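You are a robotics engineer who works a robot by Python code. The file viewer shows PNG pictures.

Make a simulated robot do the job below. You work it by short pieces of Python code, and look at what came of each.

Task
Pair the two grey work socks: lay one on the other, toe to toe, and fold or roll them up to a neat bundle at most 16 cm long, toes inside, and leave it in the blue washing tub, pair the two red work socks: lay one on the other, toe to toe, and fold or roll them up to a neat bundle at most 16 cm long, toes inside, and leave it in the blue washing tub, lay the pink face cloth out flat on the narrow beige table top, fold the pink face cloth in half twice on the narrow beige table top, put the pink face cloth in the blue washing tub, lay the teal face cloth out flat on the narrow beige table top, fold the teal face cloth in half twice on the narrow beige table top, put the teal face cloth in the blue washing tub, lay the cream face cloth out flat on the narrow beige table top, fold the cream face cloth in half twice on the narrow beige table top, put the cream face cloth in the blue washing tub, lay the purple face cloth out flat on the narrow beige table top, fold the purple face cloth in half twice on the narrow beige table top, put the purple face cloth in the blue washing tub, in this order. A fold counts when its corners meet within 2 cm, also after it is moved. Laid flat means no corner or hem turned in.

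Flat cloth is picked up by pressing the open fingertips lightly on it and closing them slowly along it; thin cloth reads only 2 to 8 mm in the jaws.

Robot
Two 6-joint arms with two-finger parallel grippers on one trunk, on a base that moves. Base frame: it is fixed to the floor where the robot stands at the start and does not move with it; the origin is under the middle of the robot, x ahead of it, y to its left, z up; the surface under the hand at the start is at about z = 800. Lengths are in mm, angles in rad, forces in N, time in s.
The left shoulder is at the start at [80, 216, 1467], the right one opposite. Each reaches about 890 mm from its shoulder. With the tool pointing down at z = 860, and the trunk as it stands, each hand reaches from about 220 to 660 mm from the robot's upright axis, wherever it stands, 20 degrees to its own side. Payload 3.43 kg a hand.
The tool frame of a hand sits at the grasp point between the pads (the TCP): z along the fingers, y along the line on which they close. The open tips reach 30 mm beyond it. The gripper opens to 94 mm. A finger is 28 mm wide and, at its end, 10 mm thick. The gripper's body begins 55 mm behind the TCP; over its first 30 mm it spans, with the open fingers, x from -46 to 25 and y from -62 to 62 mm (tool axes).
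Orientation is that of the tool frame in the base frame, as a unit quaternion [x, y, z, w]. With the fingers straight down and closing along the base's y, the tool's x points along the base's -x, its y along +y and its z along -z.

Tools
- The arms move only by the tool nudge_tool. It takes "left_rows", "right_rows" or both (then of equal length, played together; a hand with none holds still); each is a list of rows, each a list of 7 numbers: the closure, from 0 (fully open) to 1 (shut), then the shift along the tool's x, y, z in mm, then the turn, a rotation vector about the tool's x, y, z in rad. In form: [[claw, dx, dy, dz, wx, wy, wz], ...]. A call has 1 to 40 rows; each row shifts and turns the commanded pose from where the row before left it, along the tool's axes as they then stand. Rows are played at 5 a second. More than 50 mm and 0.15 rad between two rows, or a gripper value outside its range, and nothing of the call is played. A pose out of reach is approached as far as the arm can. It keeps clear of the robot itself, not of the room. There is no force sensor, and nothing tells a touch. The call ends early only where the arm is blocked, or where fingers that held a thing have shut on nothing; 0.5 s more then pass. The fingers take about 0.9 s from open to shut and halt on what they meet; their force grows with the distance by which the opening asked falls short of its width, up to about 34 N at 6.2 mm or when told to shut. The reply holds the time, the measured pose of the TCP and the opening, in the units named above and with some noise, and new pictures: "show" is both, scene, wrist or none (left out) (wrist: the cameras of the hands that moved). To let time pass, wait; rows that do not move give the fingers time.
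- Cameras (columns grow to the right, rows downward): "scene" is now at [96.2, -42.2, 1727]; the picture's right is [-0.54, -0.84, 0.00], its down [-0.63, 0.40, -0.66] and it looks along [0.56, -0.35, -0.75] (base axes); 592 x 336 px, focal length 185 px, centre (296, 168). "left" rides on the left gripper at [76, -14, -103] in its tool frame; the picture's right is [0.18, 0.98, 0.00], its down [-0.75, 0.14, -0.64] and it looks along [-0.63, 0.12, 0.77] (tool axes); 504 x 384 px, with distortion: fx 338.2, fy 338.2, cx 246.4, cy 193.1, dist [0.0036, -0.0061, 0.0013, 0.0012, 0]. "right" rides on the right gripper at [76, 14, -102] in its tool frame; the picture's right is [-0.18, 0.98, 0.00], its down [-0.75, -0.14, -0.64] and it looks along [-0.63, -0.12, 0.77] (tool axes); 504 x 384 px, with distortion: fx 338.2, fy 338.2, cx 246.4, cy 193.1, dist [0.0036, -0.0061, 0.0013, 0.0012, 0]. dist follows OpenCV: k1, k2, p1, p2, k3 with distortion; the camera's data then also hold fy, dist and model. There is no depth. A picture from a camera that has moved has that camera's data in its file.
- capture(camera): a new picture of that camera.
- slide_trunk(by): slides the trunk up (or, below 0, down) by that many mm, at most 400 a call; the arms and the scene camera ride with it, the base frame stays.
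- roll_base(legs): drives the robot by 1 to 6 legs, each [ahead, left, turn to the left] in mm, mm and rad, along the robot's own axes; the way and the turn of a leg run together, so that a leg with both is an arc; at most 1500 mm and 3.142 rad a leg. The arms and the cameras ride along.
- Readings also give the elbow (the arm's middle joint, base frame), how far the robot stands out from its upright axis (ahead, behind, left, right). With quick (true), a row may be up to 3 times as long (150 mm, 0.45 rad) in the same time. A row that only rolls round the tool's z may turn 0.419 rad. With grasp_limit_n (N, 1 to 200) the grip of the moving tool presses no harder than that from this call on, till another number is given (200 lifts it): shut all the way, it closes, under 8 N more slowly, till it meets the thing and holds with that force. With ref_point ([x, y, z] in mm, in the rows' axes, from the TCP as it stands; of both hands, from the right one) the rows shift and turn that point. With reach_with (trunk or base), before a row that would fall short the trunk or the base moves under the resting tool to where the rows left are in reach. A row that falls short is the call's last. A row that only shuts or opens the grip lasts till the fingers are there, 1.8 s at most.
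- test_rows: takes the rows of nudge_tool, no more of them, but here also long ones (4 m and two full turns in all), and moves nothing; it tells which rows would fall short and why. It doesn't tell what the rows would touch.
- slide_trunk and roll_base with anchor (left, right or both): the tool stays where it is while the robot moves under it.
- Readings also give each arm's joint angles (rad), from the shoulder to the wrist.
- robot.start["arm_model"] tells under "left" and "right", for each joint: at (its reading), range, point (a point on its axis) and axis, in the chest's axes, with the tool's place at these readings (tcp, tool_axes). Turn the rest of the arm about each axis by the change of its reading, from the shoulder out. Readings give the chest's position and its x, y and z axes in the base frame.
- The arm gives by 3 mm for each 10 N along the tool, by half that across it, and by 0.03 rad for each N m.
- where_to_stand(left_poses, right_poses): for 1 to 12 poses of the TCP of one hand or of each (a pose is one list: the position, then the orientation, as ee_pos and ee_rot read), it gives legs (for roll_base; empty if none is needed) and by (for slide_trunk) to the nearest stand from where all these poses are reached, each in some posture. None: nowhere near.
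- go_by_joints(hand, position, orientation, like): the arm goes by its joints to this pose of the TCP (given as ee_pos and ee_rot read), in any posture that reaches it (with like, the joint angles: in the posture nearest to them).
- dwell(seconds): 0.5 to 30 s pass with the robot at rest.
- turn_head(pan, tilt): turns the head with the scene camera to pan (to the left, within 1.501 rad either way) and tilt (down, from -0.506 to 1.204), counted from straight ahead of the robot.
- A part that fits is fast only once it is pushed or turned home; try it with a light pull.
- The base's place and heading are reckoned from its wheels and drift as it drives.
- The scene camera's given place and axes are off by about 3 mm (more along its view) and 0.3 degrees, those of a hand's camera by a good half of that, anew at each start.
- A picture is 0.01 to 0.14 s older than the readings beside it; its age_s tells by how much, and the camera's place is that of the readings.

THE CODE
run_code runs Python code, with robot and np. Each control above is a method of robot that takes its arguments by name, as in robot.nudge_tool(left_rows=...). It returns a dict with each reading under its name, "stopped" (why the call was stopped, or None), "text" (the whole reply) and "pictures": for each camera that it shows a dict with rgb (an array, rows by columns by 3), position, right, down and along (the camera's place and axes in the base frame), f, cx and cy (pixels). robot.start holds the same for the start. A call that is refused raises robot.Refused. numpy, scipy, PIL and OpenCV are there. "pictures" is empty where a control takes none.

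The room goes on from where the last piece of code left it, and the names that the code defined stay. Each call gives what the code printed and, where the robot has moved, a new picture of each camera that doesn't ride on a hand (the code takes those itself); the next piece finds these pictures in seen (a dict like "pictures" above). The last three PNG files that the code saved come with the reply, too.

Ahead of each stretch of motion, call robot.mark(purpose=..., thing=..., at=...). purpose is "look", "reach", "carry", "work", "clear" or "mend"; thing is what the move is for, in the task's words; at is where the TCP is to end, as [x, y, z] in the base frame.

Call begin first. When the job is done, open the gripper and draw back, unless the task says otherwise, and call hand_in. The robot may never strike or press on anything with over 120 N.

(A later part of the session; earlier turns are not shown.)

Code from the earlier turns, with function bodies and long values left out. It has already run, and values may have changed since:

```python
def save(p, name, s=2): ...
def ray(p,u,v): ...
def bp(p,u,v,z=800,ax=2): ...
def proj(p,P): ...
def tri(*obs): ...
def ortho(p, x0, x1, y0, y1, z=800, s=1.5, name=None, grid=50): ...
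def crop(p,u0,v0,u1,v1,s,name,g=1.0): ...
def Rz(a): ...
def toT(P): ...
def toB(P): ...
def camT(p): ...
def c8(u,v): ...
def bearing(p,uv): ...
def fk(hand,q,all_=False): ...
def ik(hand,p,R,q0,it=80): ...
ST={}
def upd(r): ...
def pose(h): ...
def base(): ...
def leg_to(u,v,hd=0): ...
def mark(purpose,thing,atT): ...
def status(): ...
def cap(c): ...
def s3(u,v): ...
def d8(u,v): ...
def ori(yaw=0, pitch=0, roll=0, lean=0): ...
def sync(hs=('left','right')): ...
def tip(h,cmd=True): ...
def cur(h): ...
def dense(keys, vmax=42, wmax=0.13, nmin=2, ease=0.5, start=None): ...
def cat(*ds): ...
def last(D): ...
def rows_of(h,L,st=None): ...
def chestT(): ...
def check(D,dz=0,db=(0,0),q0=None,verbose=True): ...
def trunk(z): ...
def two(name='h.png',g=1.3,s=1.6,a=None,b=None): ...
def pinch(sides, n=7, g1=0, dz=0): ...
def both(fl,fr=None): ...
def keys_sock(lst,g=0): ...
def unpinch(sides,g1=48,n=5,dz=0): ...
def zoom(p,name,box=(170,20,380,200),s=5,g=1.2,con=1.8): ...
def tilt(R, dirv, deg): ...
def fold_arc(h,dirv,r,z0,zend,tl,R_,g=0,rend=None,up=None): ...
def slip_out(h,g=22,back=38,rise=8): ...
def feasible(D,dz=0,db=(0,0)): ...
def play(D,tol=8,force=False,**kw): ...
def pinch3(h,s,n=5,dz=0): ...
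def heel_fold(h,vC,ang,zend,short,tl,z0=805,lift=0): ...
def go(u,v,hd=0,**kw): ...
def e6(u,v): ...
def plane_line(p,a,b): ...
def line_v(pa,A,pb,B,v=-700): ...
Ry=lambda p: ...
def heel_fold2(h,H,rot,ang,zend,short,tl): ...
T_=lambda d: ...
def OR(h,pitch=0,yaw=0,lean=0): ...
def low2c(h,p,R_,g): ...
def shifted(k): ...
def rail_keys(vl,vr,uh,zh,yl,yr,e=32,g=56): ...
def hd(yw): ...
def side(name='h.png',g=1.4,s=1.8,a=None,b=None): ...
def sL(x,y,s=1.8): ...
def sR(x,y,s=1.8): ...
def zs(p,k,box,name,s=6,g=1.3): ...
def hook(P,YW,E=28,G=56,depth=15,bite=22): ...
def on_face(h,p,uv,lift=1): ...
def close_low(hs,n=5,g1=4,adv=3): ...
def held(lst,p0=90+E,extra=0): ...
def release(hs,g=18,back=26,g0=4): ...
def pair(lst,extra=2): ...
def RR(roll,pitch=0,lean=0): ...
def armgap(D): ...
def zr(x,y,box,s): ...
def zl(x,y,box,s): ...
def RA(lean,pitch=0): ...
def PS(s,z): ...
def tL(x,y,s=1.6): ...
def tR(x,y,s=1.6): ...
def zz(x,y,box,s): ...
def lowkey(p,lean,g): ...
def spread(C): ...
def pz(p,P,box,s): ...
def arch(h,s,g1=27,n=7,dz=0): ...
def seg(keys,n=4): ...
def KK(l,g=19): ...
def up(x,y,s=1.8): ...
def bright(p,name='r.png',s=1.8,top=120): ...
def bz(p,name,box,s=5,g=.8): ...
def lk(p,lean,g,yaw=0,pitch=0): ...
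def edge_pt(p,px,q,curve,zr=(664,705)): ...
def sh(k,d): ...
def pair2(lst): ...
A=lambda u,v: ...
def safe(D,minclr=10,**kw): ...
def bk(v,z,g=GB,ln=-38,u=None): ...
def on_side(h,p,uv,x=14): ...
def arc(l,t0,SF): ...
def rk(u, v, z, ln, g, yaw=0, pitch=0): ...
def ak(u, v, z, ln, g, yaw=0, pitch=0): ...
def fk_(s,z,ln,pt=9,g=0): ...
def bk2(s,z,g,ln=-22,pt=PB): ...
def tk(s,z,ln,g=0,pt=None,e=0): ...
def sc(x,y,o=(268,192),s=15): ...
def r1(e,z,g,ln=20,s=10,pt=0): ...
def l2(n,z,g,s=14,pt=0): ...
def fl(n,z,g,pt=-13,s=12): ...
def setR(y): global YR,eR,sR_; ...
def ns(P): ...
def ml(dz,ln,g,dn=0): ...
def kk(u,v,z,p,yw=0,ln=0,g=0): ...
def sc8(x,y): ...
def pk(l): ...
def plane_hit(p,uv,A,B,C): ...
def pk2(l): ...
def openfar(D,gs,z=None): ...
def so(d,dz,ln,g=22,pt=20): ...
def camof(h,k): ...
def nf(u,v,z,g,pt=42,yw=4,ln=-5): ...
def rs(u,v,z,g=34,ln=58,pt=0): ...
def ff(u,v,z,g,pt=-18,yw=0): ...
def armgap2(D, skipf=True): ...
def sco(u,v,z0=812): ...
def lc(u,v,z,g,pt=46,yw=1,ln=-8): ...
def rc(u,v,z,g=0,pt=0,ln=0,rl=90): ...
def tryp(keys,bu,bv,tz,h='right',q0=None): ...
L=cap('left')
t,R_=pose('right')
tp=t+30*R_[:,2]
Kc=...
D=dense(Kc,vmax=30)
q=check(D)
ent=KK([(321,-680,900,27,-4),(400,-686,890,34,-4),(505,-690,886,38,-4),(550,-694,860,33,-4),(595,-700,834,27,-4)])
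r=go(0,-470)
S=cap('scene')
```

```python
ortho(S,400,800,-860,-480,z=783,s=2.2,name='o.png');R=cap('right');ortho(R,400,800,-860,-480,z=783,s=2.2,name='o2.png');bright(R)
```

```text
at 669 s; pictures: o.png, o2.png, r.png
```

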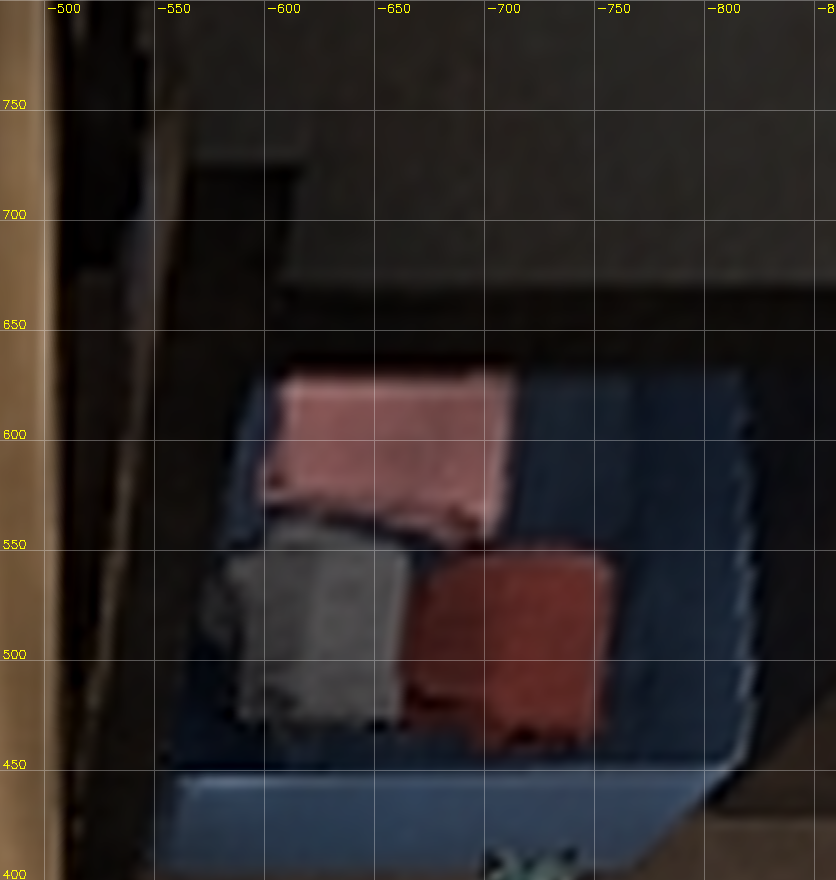

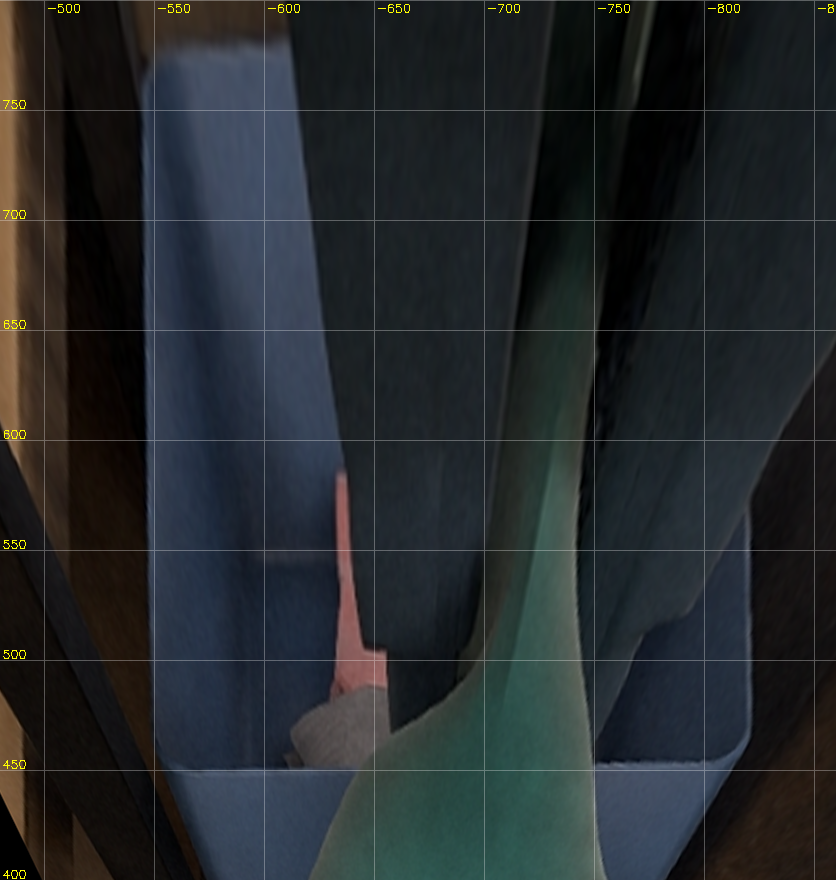

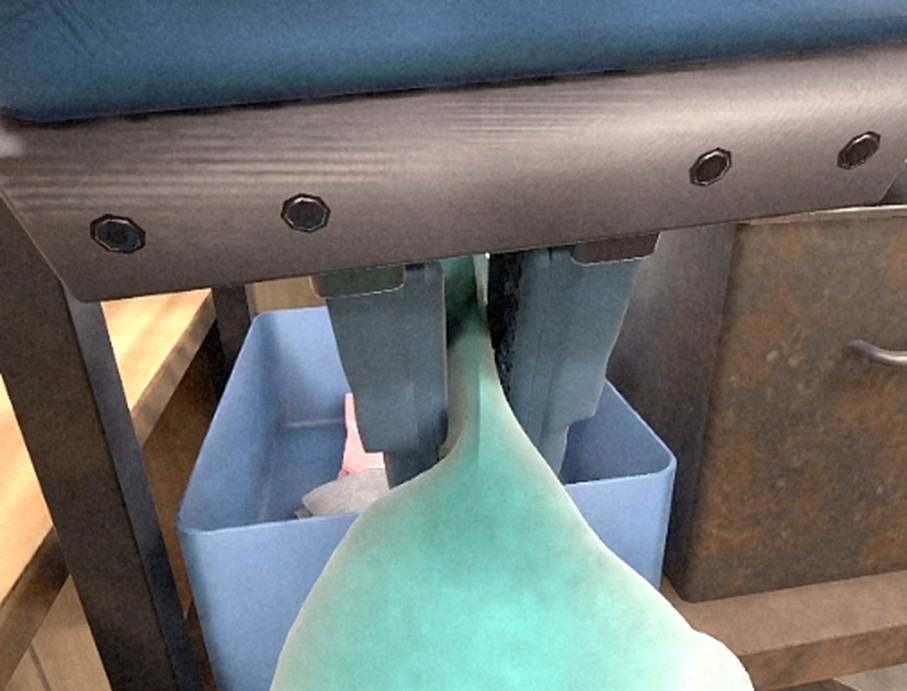

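```python
print('floor back',bp(R,*up(310,425),664).round(),'pink far-left',bp(R,*up(346,393),682).round(),[bp(S,*proj(S,[u,v,783])[0],685).round() for u,v in((573,-598),(552,-703),(630,-712))])
D=dense({'right':KK([(400,-686,890,34,-4),(505,-690,886,38,-4),(550,-694,860,33,-4),(595,-700,834,27,-4)],0)},vmax=36);safe(D)
r=upd(robot.slide_trunk(by=float(1212-ST['chest position'][2]),anchor='right'));sync();print(r['stopped']);status()
S=cap('scene');R=cap('right');bright(R);crop(S,300,130,400,230,10,'s.png',1.6)
```

```text
floor back [ 756. -584.  664.] pink far-left [ 786. -621.  682.] [array([ 626., -613.,  685.]), array([ 603., -730.,  685.]), array([ 690., -740.,  685.])]
right 10 rows; ik err max 0.0 @ 8 clear (18, 'topshelf', 17) @ 7 dq 0.15 
  qmin [-0.13 -0.6   0.    1.56 -0.12 -1.3  -0.02] qmax [ 0.01  0.14  0.    2.39 -0.06 -1.16  0.11]
armgap (323, 0)
right tip [ 595.  -699.6  834.5] err [0.1 0.4 0.5] 0.003 gap 16.6 t 671.8
None
t 674.9 base [  -2. -469.] 0.004 chest z 1212.0
left [ 434.4 -234.7  871.5] z [ 0.62  0.   -0.78] y [-0.  1.  0.] gap 58.0 q [0.072, -0.199, 0.0, 2.496, 0.044, -1.628, -0.052] elb [  46. -253.  850.]
right [ 581.7 -697.6  861.9] z [ 0.45 -0.06 -0.89] y [ 0.    1.   -0.07] gap 16.6 q [0.007, 0.284, 0.0, 1.963, -0.061, -1.775, -0.051] elb [ 218. -683.  875.]
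at 675 s; pictures: scene, r.png, s.png
```

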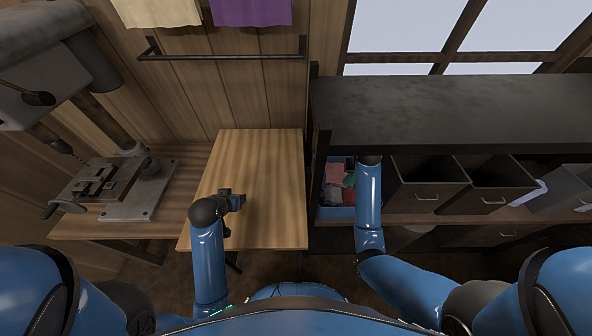

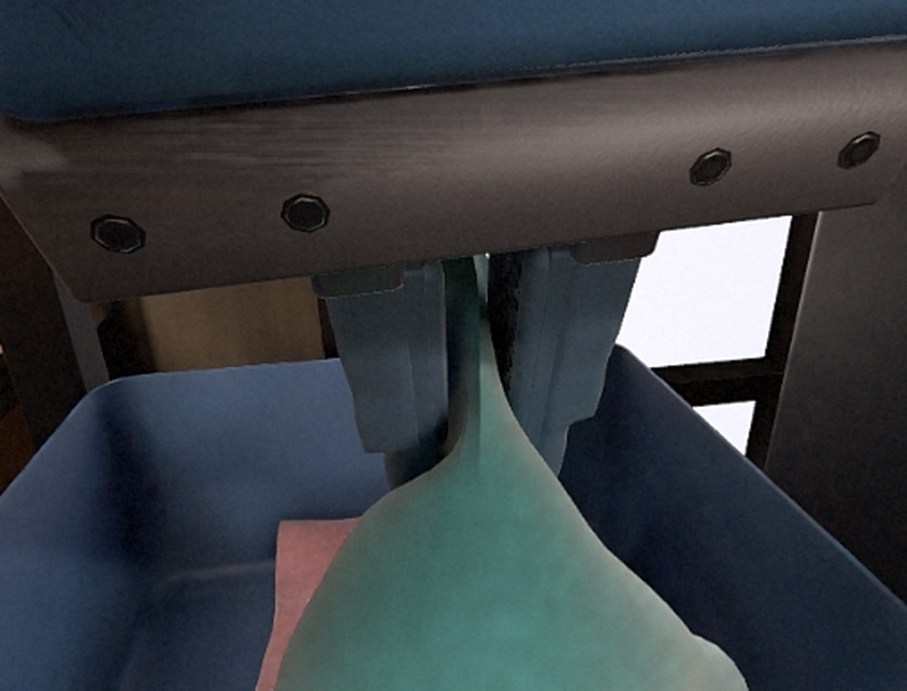

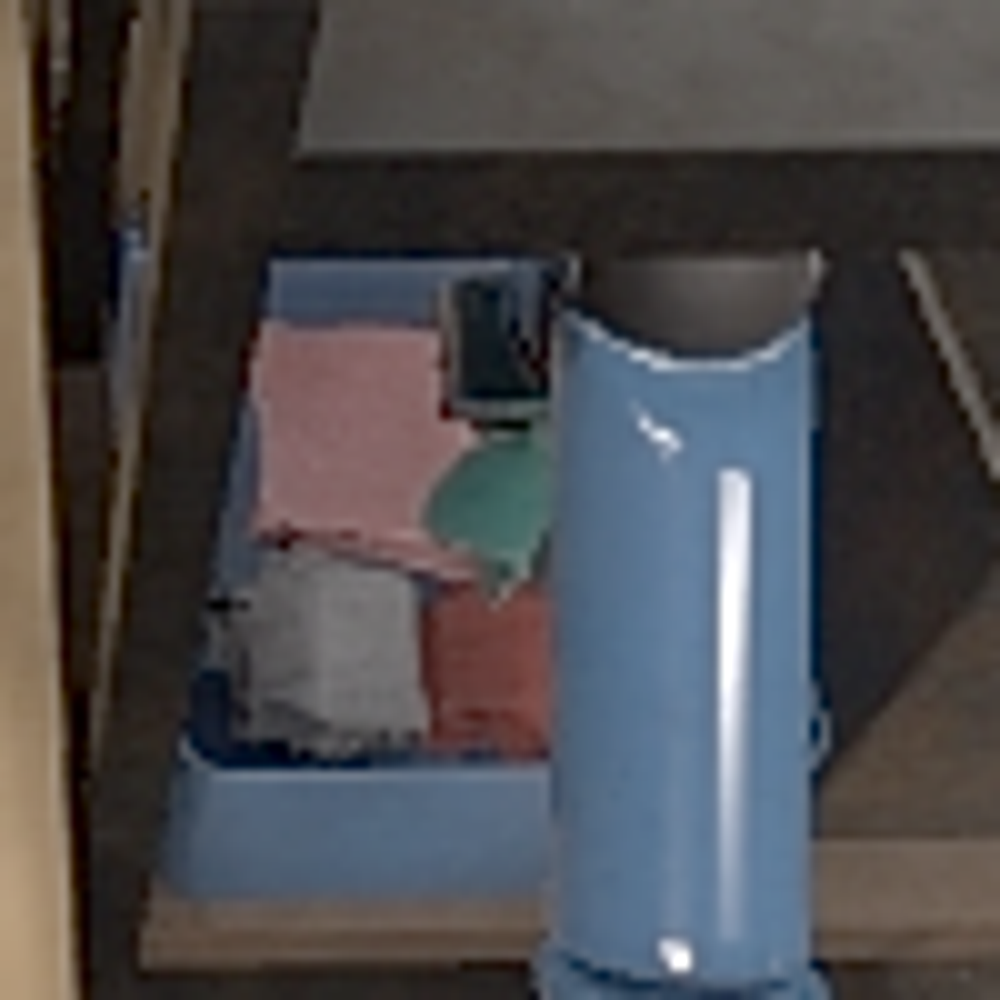

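```python
print('pink far-left',tri((R,*up(278,521)),(S,*sc(262,322,(300,130),10))))
D=dense({'right':KK([(655,-725,812,13,-5),(694,-744,778,3,-6),(697,-740,762,0,-6.5),(697,-716,748,0,-6.5),(697,-694,729,0,-6.5),(697,-681,711,0,-6.5)],0)},vmax=[26,24,12,12,11,9])
mark('carry','teal face cloth',(697,-676,697))
safe(D);S=cap('scene');R=cap('right');bright(R);crop(S,300,130,400,230,10,'s.png',1.6)
```

```text
pink far-left (array([ 746.07220482, -624.87697633,  706.92928558]), [array([-2.1,  3.5]), array([-0.4,  0.6])])
right 16 rows; ik err max 0.0 @ 5 clear (18, 'tubB', 24) @ 15 dq 0.22 
  qmin [-0.04  0.33  0.    0.59 -0.11 -1.83 -0.09] qmax [ 0.06  0.89  0.    1.89 -0.06 -1.48  0.06]
armgap (323, 15)
right tip [ 696.9 -681.6  710.7] err [-0.1 -0.6 -0.3] 0.001 gap 16.6 t 678.5
at 678 s; pictures: scene, r.png, s.png
```

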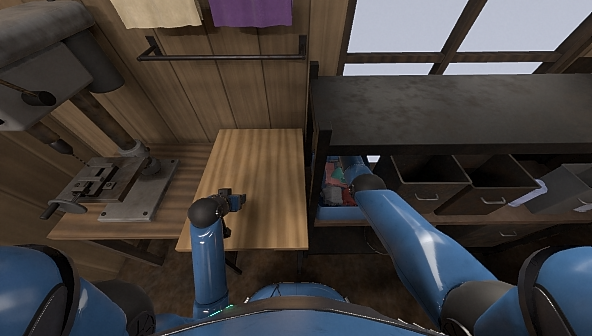

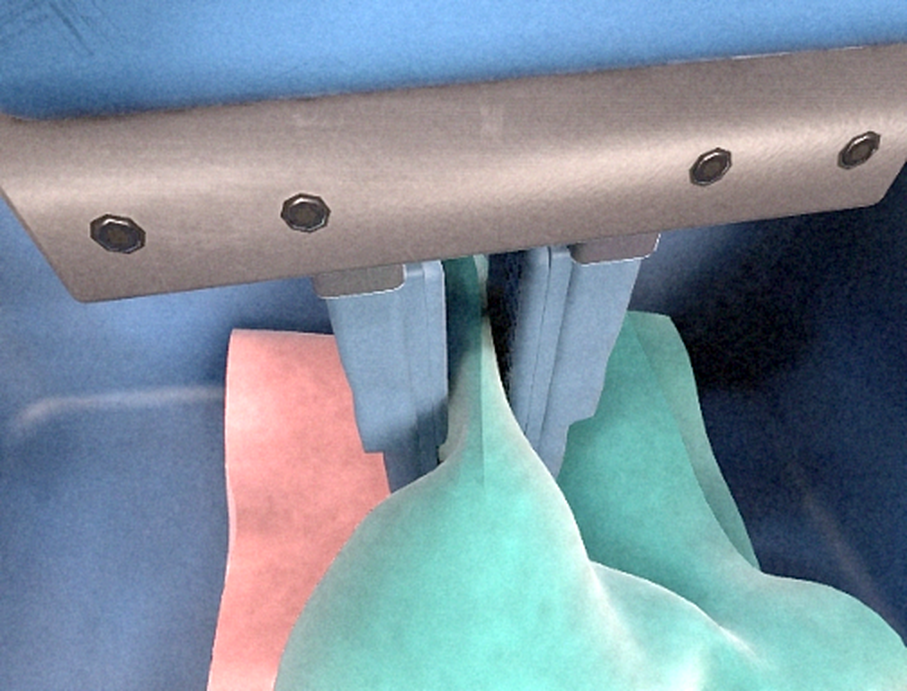

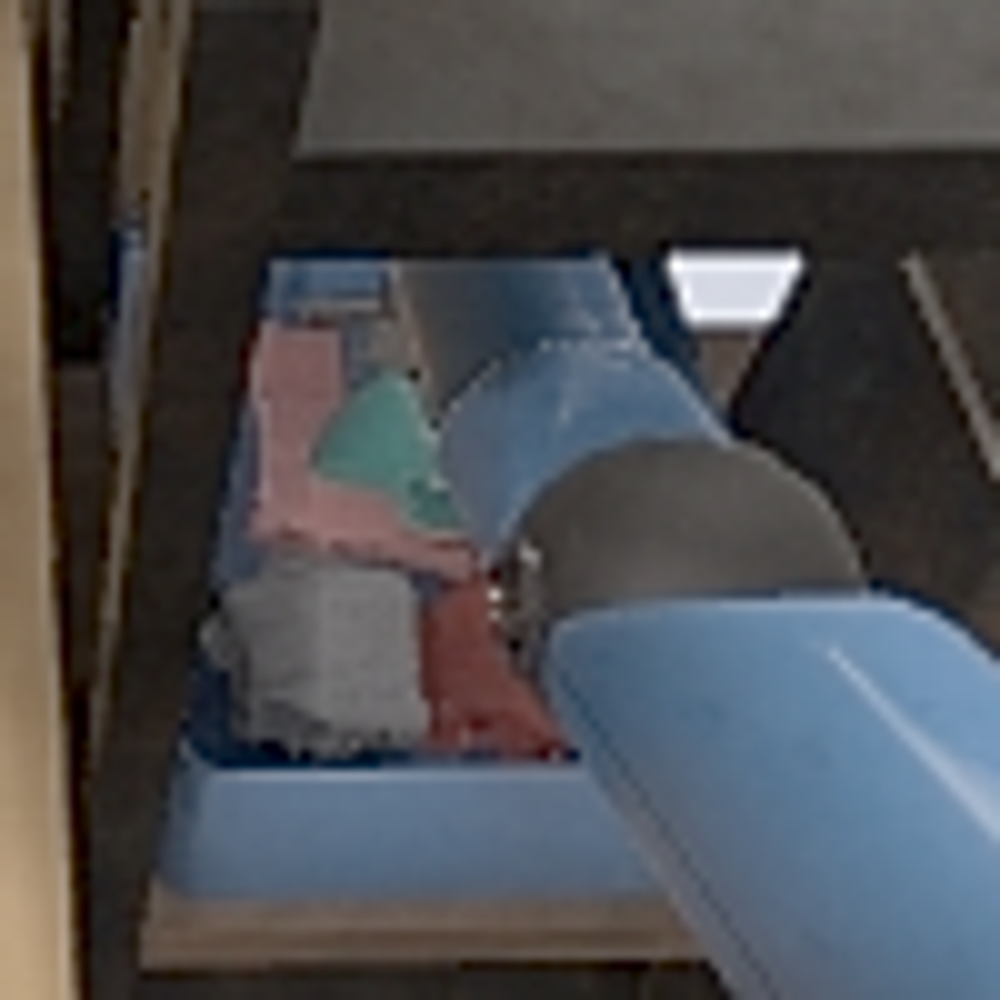

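```python
Rg=ori(lean=-6.5);t=np.array([697,-676,696.])
D=dense({'right':[(t,Rg,0)]},vmax=6)
Ls=[(t+Rg[:,1]*(g-17)/2+[0,0,.1*(g-17)],Rg,g) for g in(23,33,46,60,74,86,86)]
mark('clear','teal face cloth',(690,-650,740))
safe(cat(D,{'right':Ls}),minclr=-2);R=cap('right');bright(R)
```

```text
right 11 rows; ik err max 0.0 @ 7 clear (0, 'tubL', 24) @ 9 dq 0.04 
  qmin [-0.11  0.89  0.    0.42 -0.12 -1.46  0.06] qmax [-0.05  0.95  0.    0.56 -0.11 -1.38  0.13]
armgap (302, 9)
right tip [ 697.2 -642.5  697.8] err [ 0.1 -0.7 -1.2] 0.003 gap 86.4 t 680.9
at 681 s; pictures: scene, r.png
```

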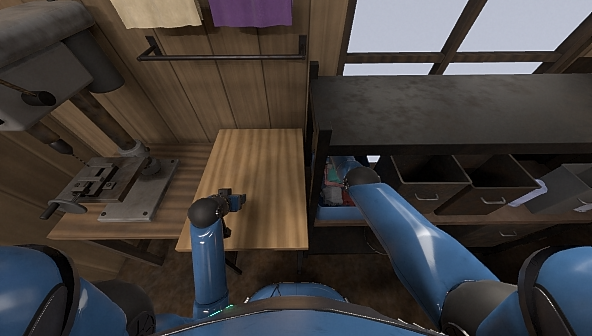

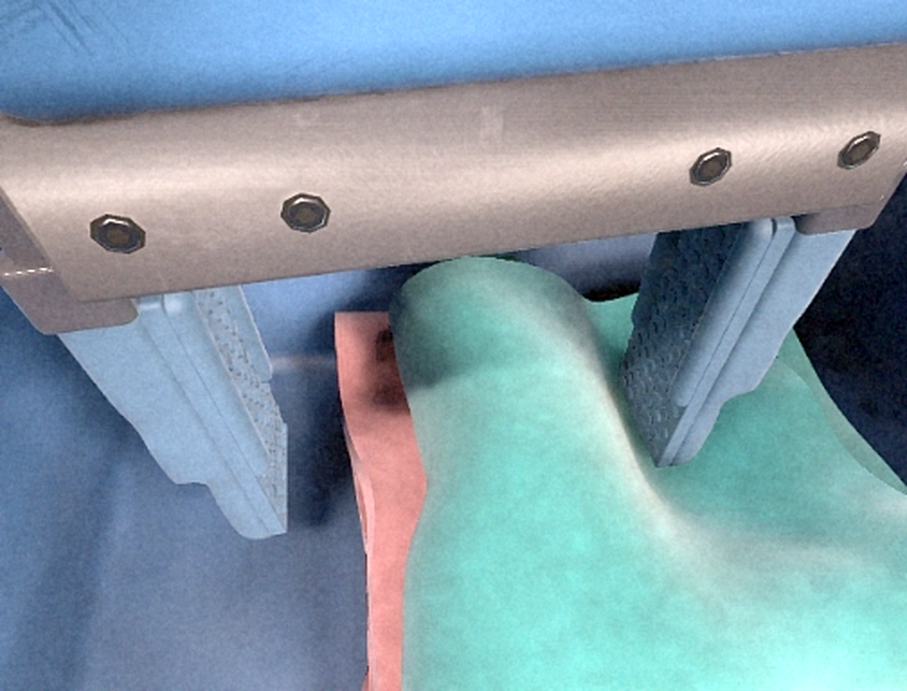

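```python
Rh=R
D=dense({'right':[(np.array([697,-646,716.]),ori(lean=-3),84),(np.array([694,-662,742.]),ori(lean=4,pitch=2),80)]},vmax=[12,16])
safe(D,minclr=-2);R=cap('right');bright(R);Bt=(60,60,260,220);bz(R,'z.png',Bt,7,g=.8)
```

```text
right 5 rows; ik err max 0.0 @ 1 clear (2, 'tubL', 24) @ 0 dq 0.12 
  qmin [-0.1   0.8   0.    0.49 -0.1  -1.62  0.01] qmax [-0.01  0.93  0.    0.85  0.07 -1.42  0.12]
armgap (305, 0)
right tip [ 693.7 -662.5  741.5] err [-0.4 -0.6 -0.5] 0.004 gap 80.3 t 682.4
at 682 s; pictures: scene, r.png, z.png
```

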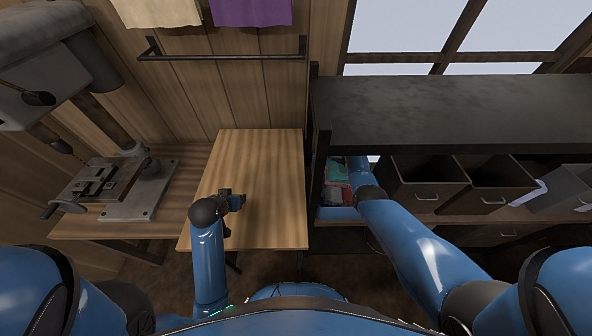

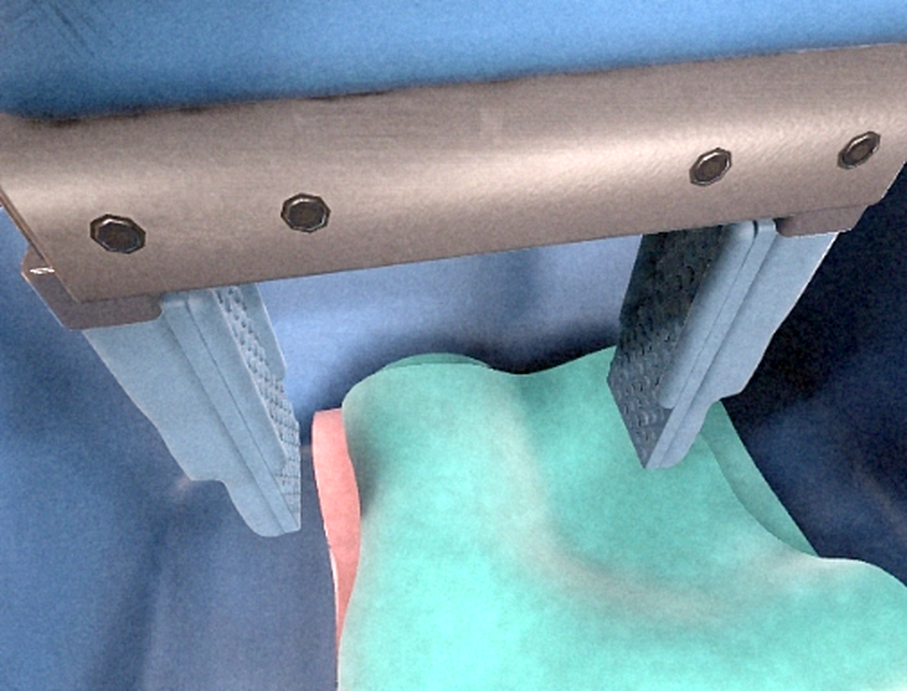

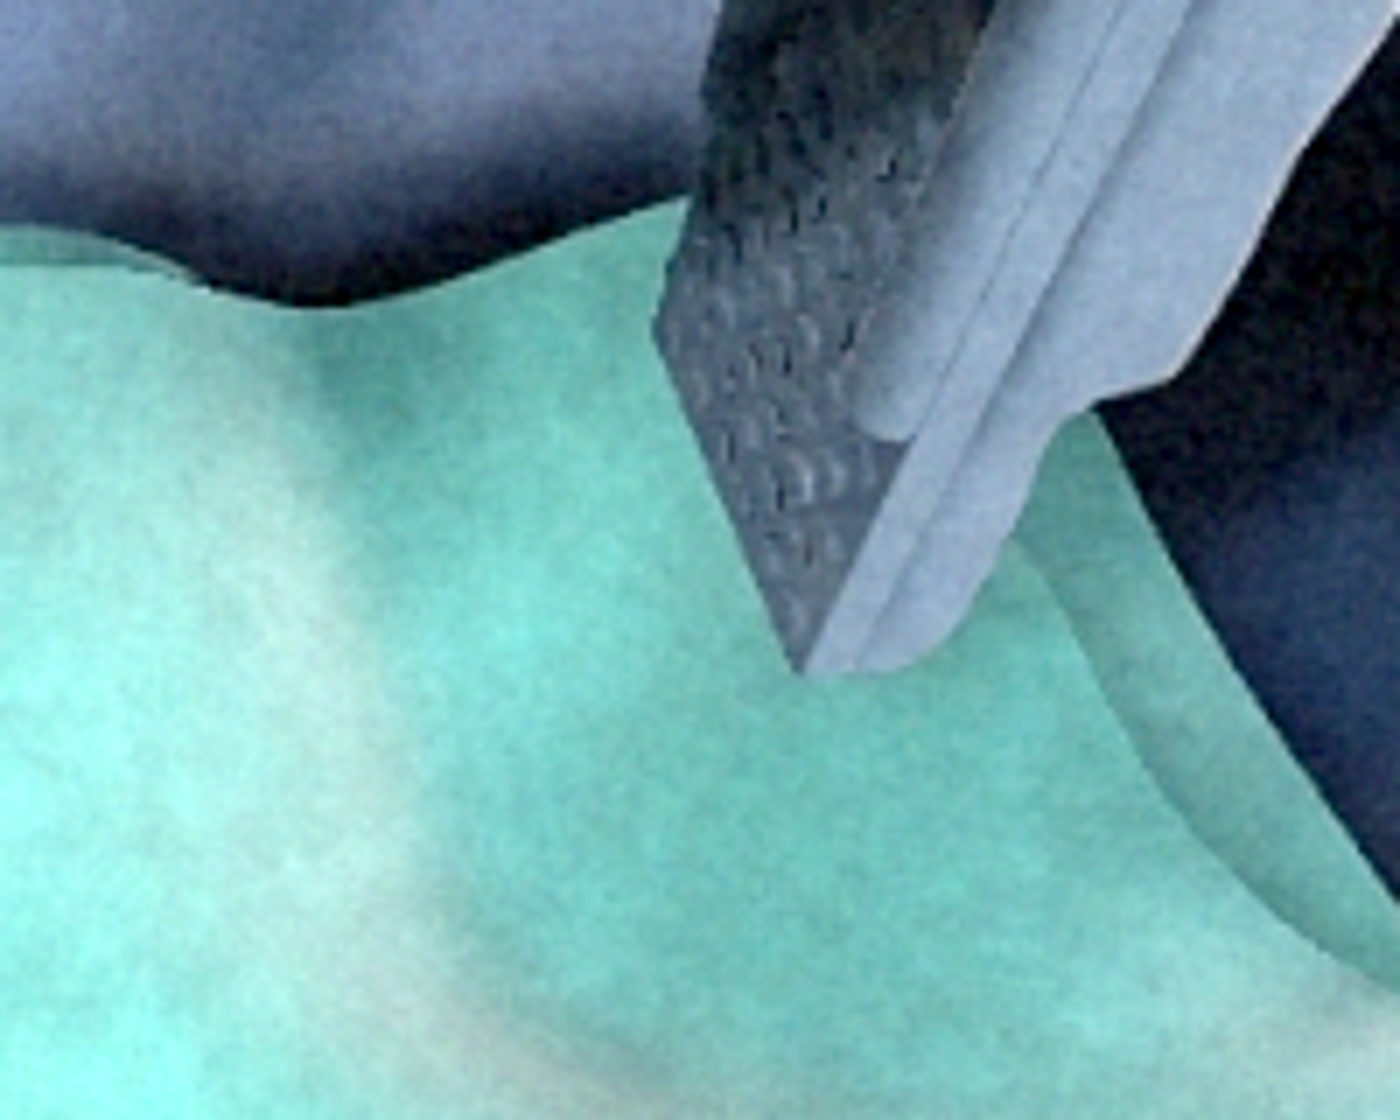

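```python
for nm,a,b in(('crease far',(392,312),(342,408)),('valley',(592,300),(522,373)),('hump top',(465,257),(425,364)),('pink far-left',(335,313),(314,411))):
    print(nm,tri((Rh,*up(*a)),(R,*up(*b))))
Rg1=R
D=dense({'right':[(np.array([700,-672,738.]),ori(lean=12,pitch=0),36)]},vmax=16)
mark('work','teal face cloth',(700,-650,702))
safe(D,minclr=-2);R=cap('right');bright(R);Bt=(60,90,220,220);bz(R,'z.png',Bt,8,g=.8)
```

```text
crease far (array([ 735.66318791, -628.68568904,  709.40707458]), [array([1.5, 2.9]), array([-1.5, -2.2])])
valley (array([ 741.13813757, -690.61429195,  703.27790192]), [array([0.8, 1.6]), array([-0.8, -1.3])])
hump top (array([ 757.22833254, -656.06659536,  703.88471345]), [array([-2.8, -4.1]), array([2.9, 3.1])])
pink far-left (array([ 752.56097715, -614.2964059 ,  690.78247402]), [array([0.3, 0.5]), array([-0.3, -0.3])])
right 3 rows; ik err max 0.0 @ 2 clear (29, 'tubB', 20) @ 2 dq 0.08 
  qmin [ 0.02  0.82  0.    0.66  0.12 -1.61 -0.07] qmax [ 0.06  0.88  0.    0.8   0.21 -1.56 -0.01]
armgap (343, 0)
right tip [ 699.9 -672.2  737.5] err [-0.1 -0.3 -0.5] 0.004 gap 36.4 t 683.4
at 683 s; pictures: scene, r.png, z.png
```

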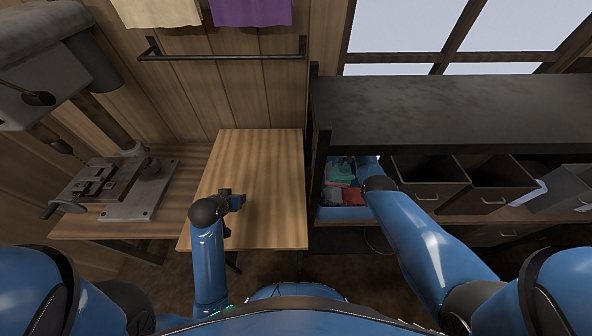

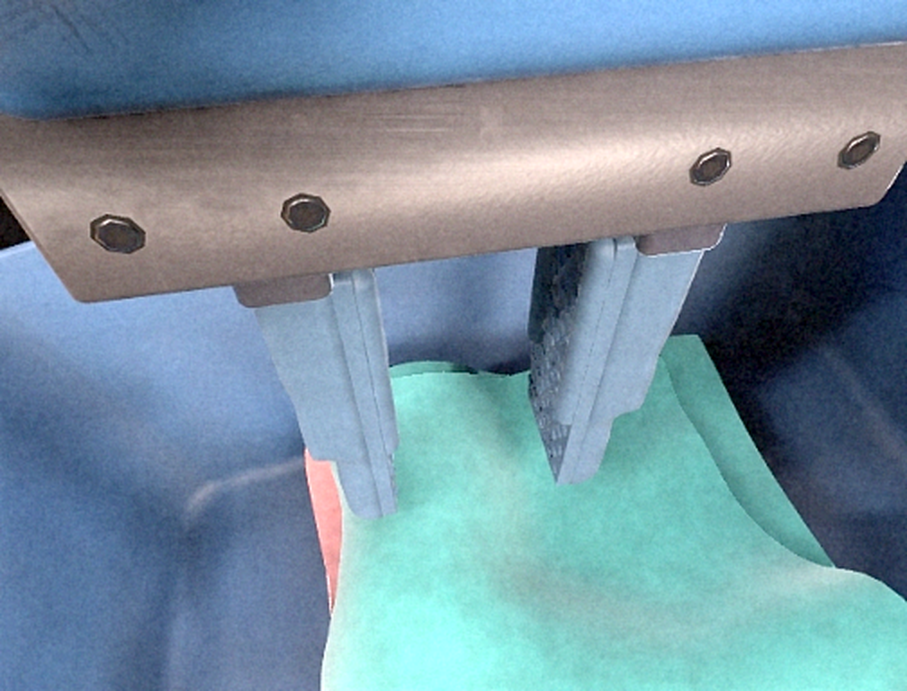

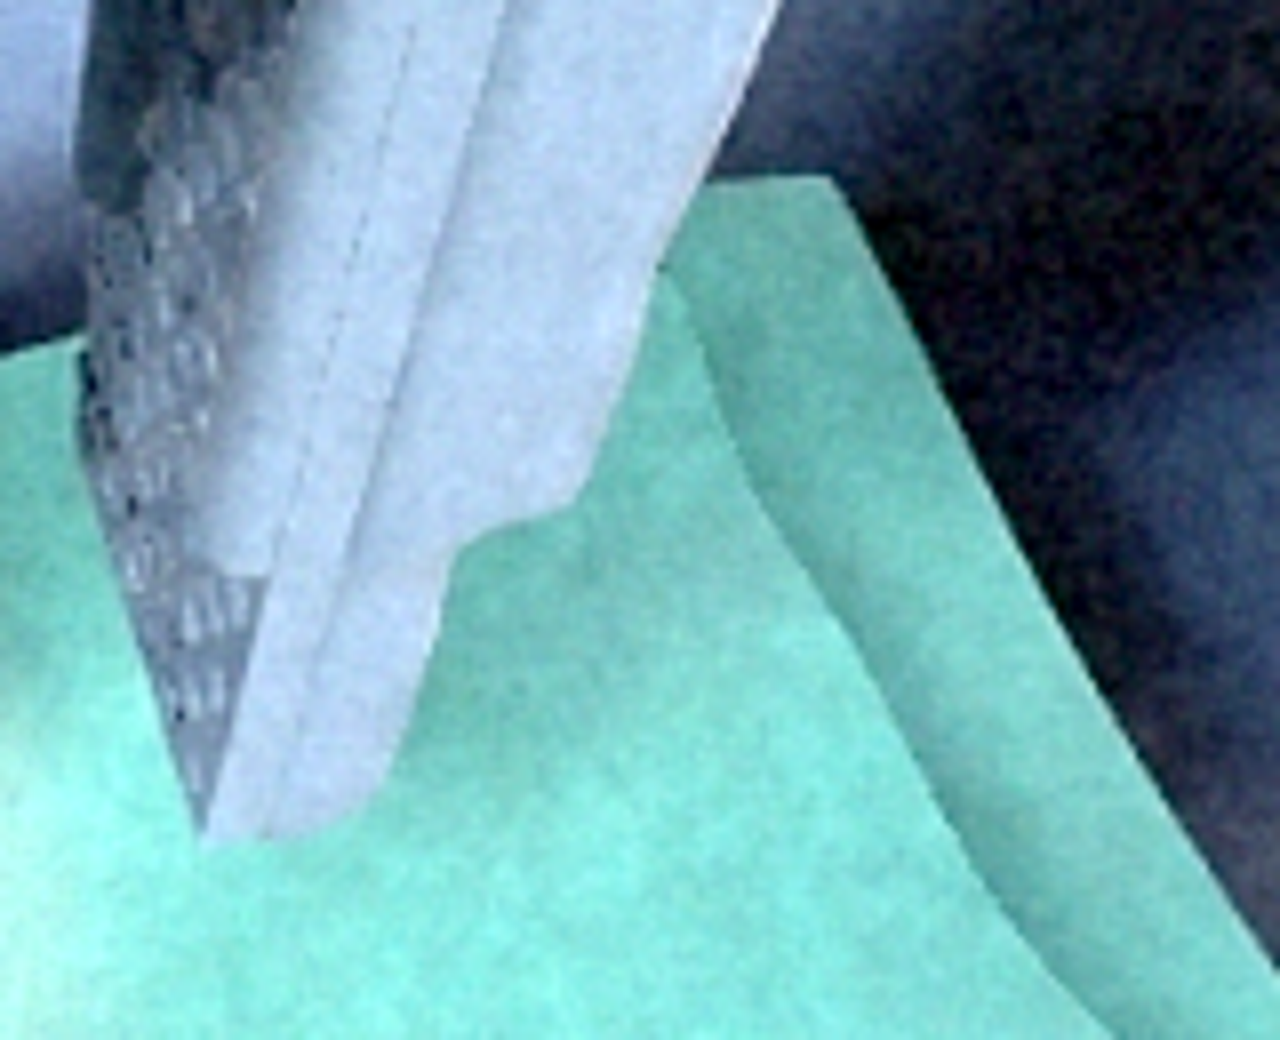

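```python
R3=R
def pk3(z,ln,g): return rk(700,-690,z,ln,g,0,0)
Ls=dense({'right':[pk3(712,20,34),pk3(695,20,34)]},vmax=[14,8])['right']
Ls+=[pk3(695,17,42),pk3(695,13,52),pk3(695,10,62),pk3(695,8,72),pk3(695,6,82),pk3(695,6,82)]
safe({'right':Ls},minclr=-2);R=cap('right');bright(R)
```

```text
right 11 rows; ik err max 30.5 @ 9 clear (-37, 'topshelf', 7) @ 9 dq 0.17 
  qmin [-0.01  0.9   0.    0.03  0.12 -1.53 -0.21] qmax [ 0.12  1.16  0.    0.6   0.36 -1.14 -0.04]
Traceback (most recent call last):
  File "code340", line 6, in <module>
    safe({'right':Ls},minclr=-2);R=cap('right');bright(R)
    ~~~~^^^^^^^^^^^^^^^^^^^^^^^^
  File "code207", line 7, in safe
    assert min(int(x) for x in re.findall(r'clear \((-?\d+)',s_))>=minclr,'clearance'
           ^^^^^^^^^^^^^^^^^^^^^^^^^^^^^^^^^^^^^^^^^^^^^^^^^^^^^^^^^^^^^^
AssertionError: clearance
at 683 s; pictures: none, as the robot has not moved
```

```python
def pk3(z,ln,g): return rk(699,-690,z,ln,g,0,7)
Ls=dense({'right':[pk3(714,20,34),pk3(696.5,20,34)]},vmax=[14,8])['right']
Ls+=[pk3(696.5,17,42),pk3(696.5,13,52),pk3(696.5,10,62),pk3(696.5,8,72),pk3(696.5,6,82),pk3(696.5,6,82)]
safe({'right':Ls},minclr=-2);R=cap('right');bright(R)
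```

```text
right 11 rows; ik err max 0.0 @ 4 clear (25, 'tubB', 20) @ 0 dq 0.09 
  qmin [-0.01  0.74  0.    0.73  0.1  -1.55 -0.14] qmax [ 0.12  0.82  0.    0.83  0.36 -1.43  0.01]
armgap (332, 9)
right tip [ 699.3 -650.3  701. ] err [ 0.1 -0.8  0.2] 0.009 gap 82.4 t 686.0
at 686 s; pictures: scene, r.png
```

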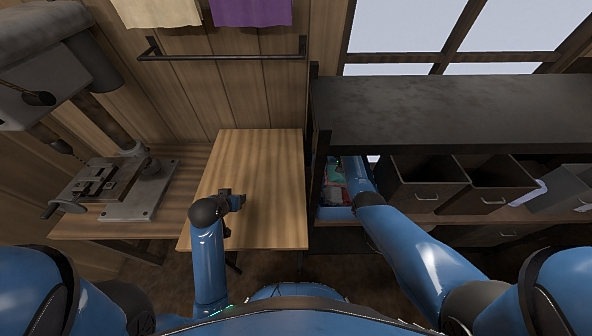

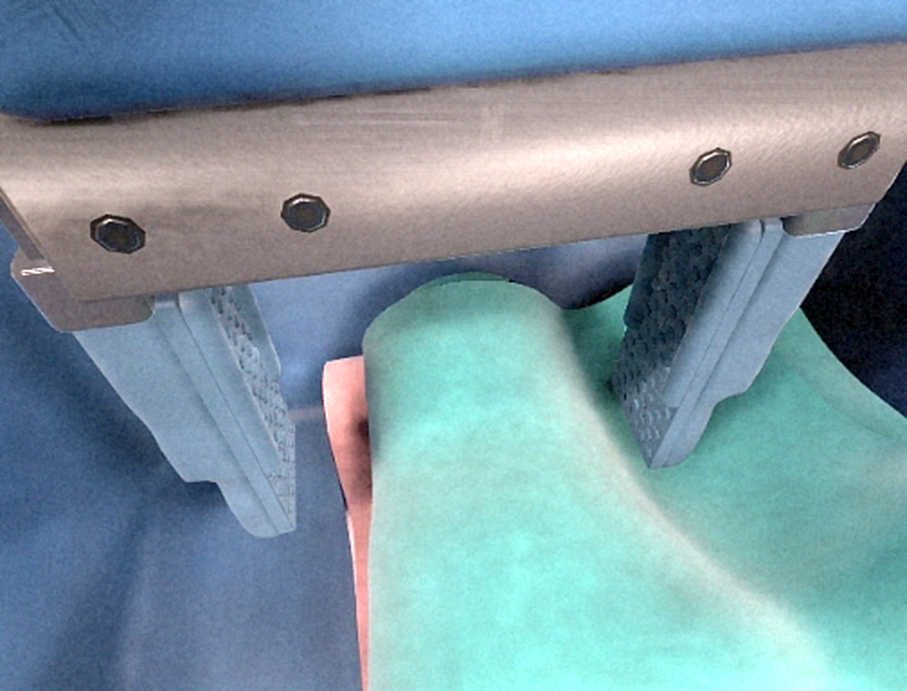

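```python
K={'right':[(np.array([699,-654,728.]),ori(lean=5,pitch=7),70),(np.array([705,-680,750.]),ori(pitch=7,roll=55),50),(np.array([716,-700,752.]),ori(pitch=6,roll=118),50)]}
D=dense(K,vmax=[14,25,25],wmax=.145)
c2=camof('right',K['right'][-1]);print(c2['position'].round(),((np.array([503,383])-proj(c2,[[748,-745,700],[750,-727,708]]))*1.8).round())
mark('look','teal face cloth',K['right'][-1][0])
safe(D,minclr=5);R=cap('right');bright(R)
```

```text
[ 725. -774.  886.] [[504. 721.]
 [532. 647.]]
right 23 rows; ik err max 0.0 @ 20 clear (11, 'tubB', 37) @ 22 dq 0.14 
  qmin [-0.01  0.74  0.    0.83 -0.   -1.59 -2.09] qmax [ 0.03  0.83  0.    0.95  0.1  -1.47  0.02]
armgap (332, 0)
right tip [ 716.4 -700.8  750.8] err [ 0.5 -0.7 -1.2] 0.005 gap 51.5 t 691.0
at 691 s; pictures: scene, r.png
```

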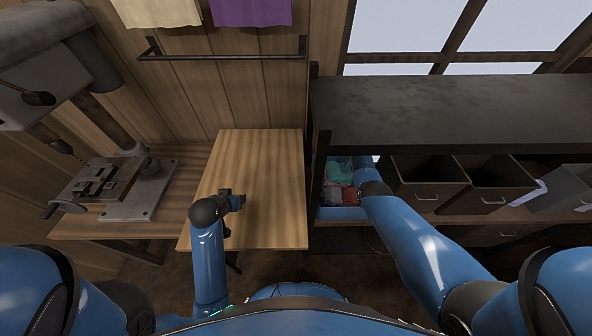

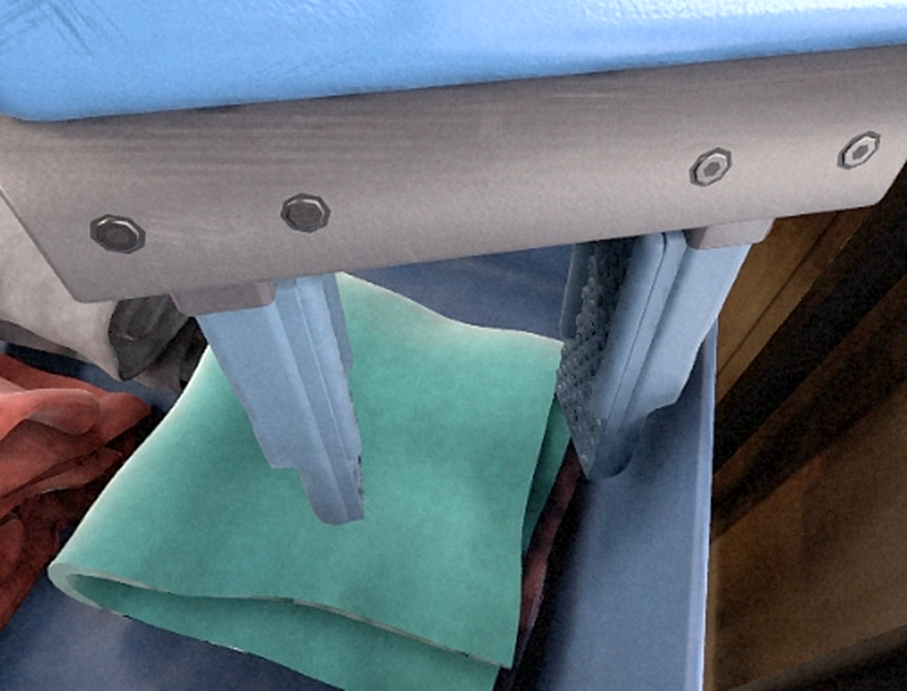

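```python
Rv1=R
k=(np.array([718,-752,748.]),ori(pitch=5,roll=100,lean=4),56)
c2=camof('right',k);print(c2['position'].round(),((np.array([503,383])-proj(c2,[[745,-750,700],[750,-730,708]]))*1.8).round())
D=dense({'right':[k]},vmax=22);safe(D,minclr=5);R=cap('right');bright(R);Bt=(120,0,330,130);bz(R,'z.png',Bt,7,g=.7)
```

```text
[ 706. -839.  875.] [[534. 528.]
 [547. 460.]]
right 4 rows; ik err max 0.0 @ 2 clear (6, 'tubB', 37) @ 2 dq 0.07 
  qmin [ 0.05  0.83  0.    0.7   0.02 -1.55 -2.05] qmax [ 0.14  0.89  0.    0.82  0.08 -1.51 -1.88]
armgap (354, 0)
right tip [ 718.1 -752.3  747.1] err [-0.  -0.3 -0.9] 0.005 gap 55.4 t 692.4
at 692 s; pictures: scene, r.png, z.png
```

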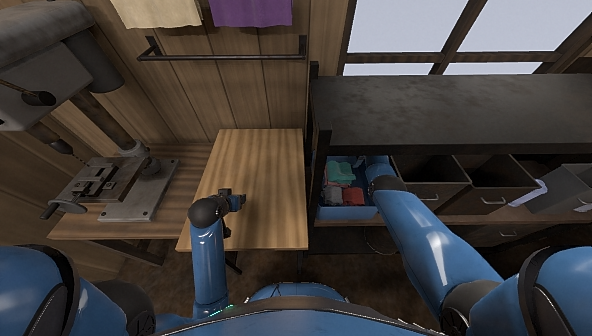

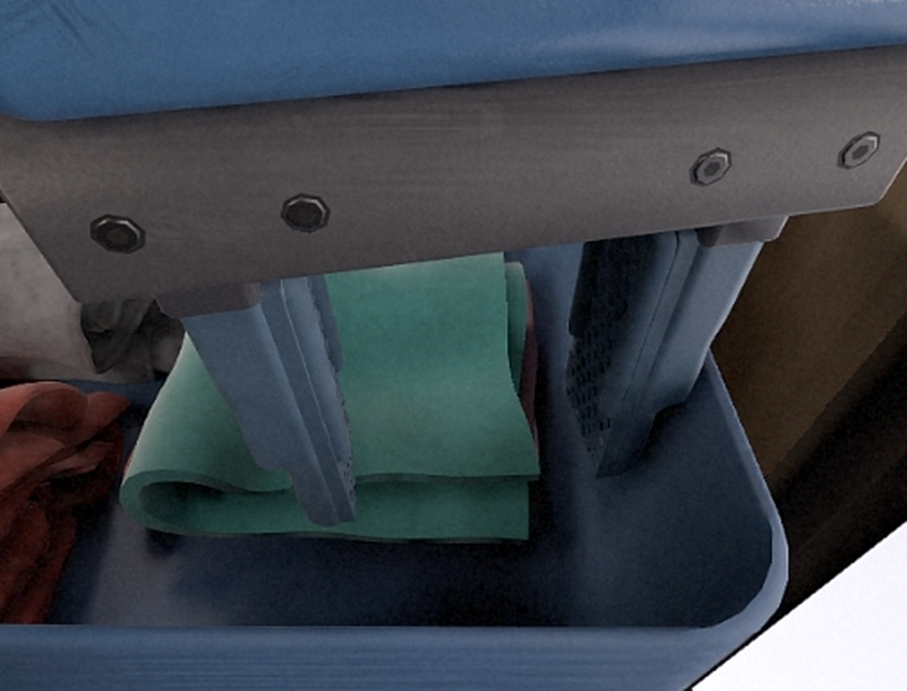

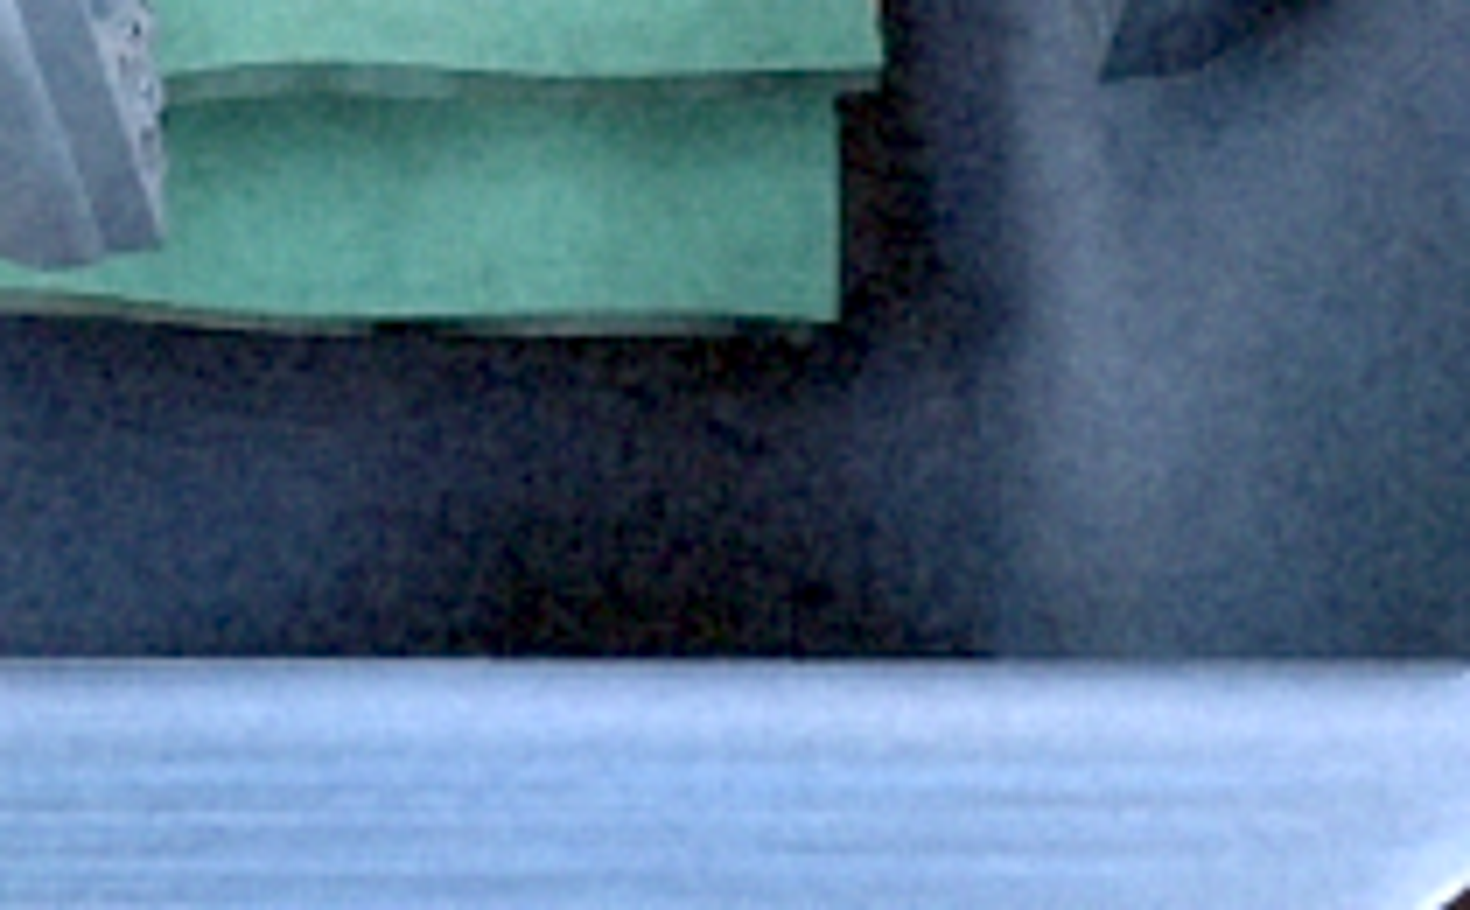

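```python
ims=[cap('right') for i in range(12)];Rv2=dict(ims[0]);Rv2['rgb']=np.mean([i['rgb'] for i in ims],0)
Bz=(190,65,440,135);bz(Rv2,'z.png',Bz,6,g=.6);Bz2=(195,70,275,130);bz(Rv2,'z2.png',Bz2,16,g=.6)
print('4',tri((Rv1,*up(512,666)),(R,*zz(880,72,Bt,7))))
print('3',tri((R3,*zz(832,178,(60,90,220,220),8)),(R,*zz(838,318,Bt,7))))
```

```text
4 (array([ 746.34938416, -735.80273941,  707.36850859]), [array([-0.9, -0.6]), array([0.8, 0.3])])
3 (array([ 741.92500703, -753.78941999,  697.77093354]), [array([2.1, 2.1]), array([ 2.6, -1.7])])
at 693 s; pictures: z.png, z2.png
```

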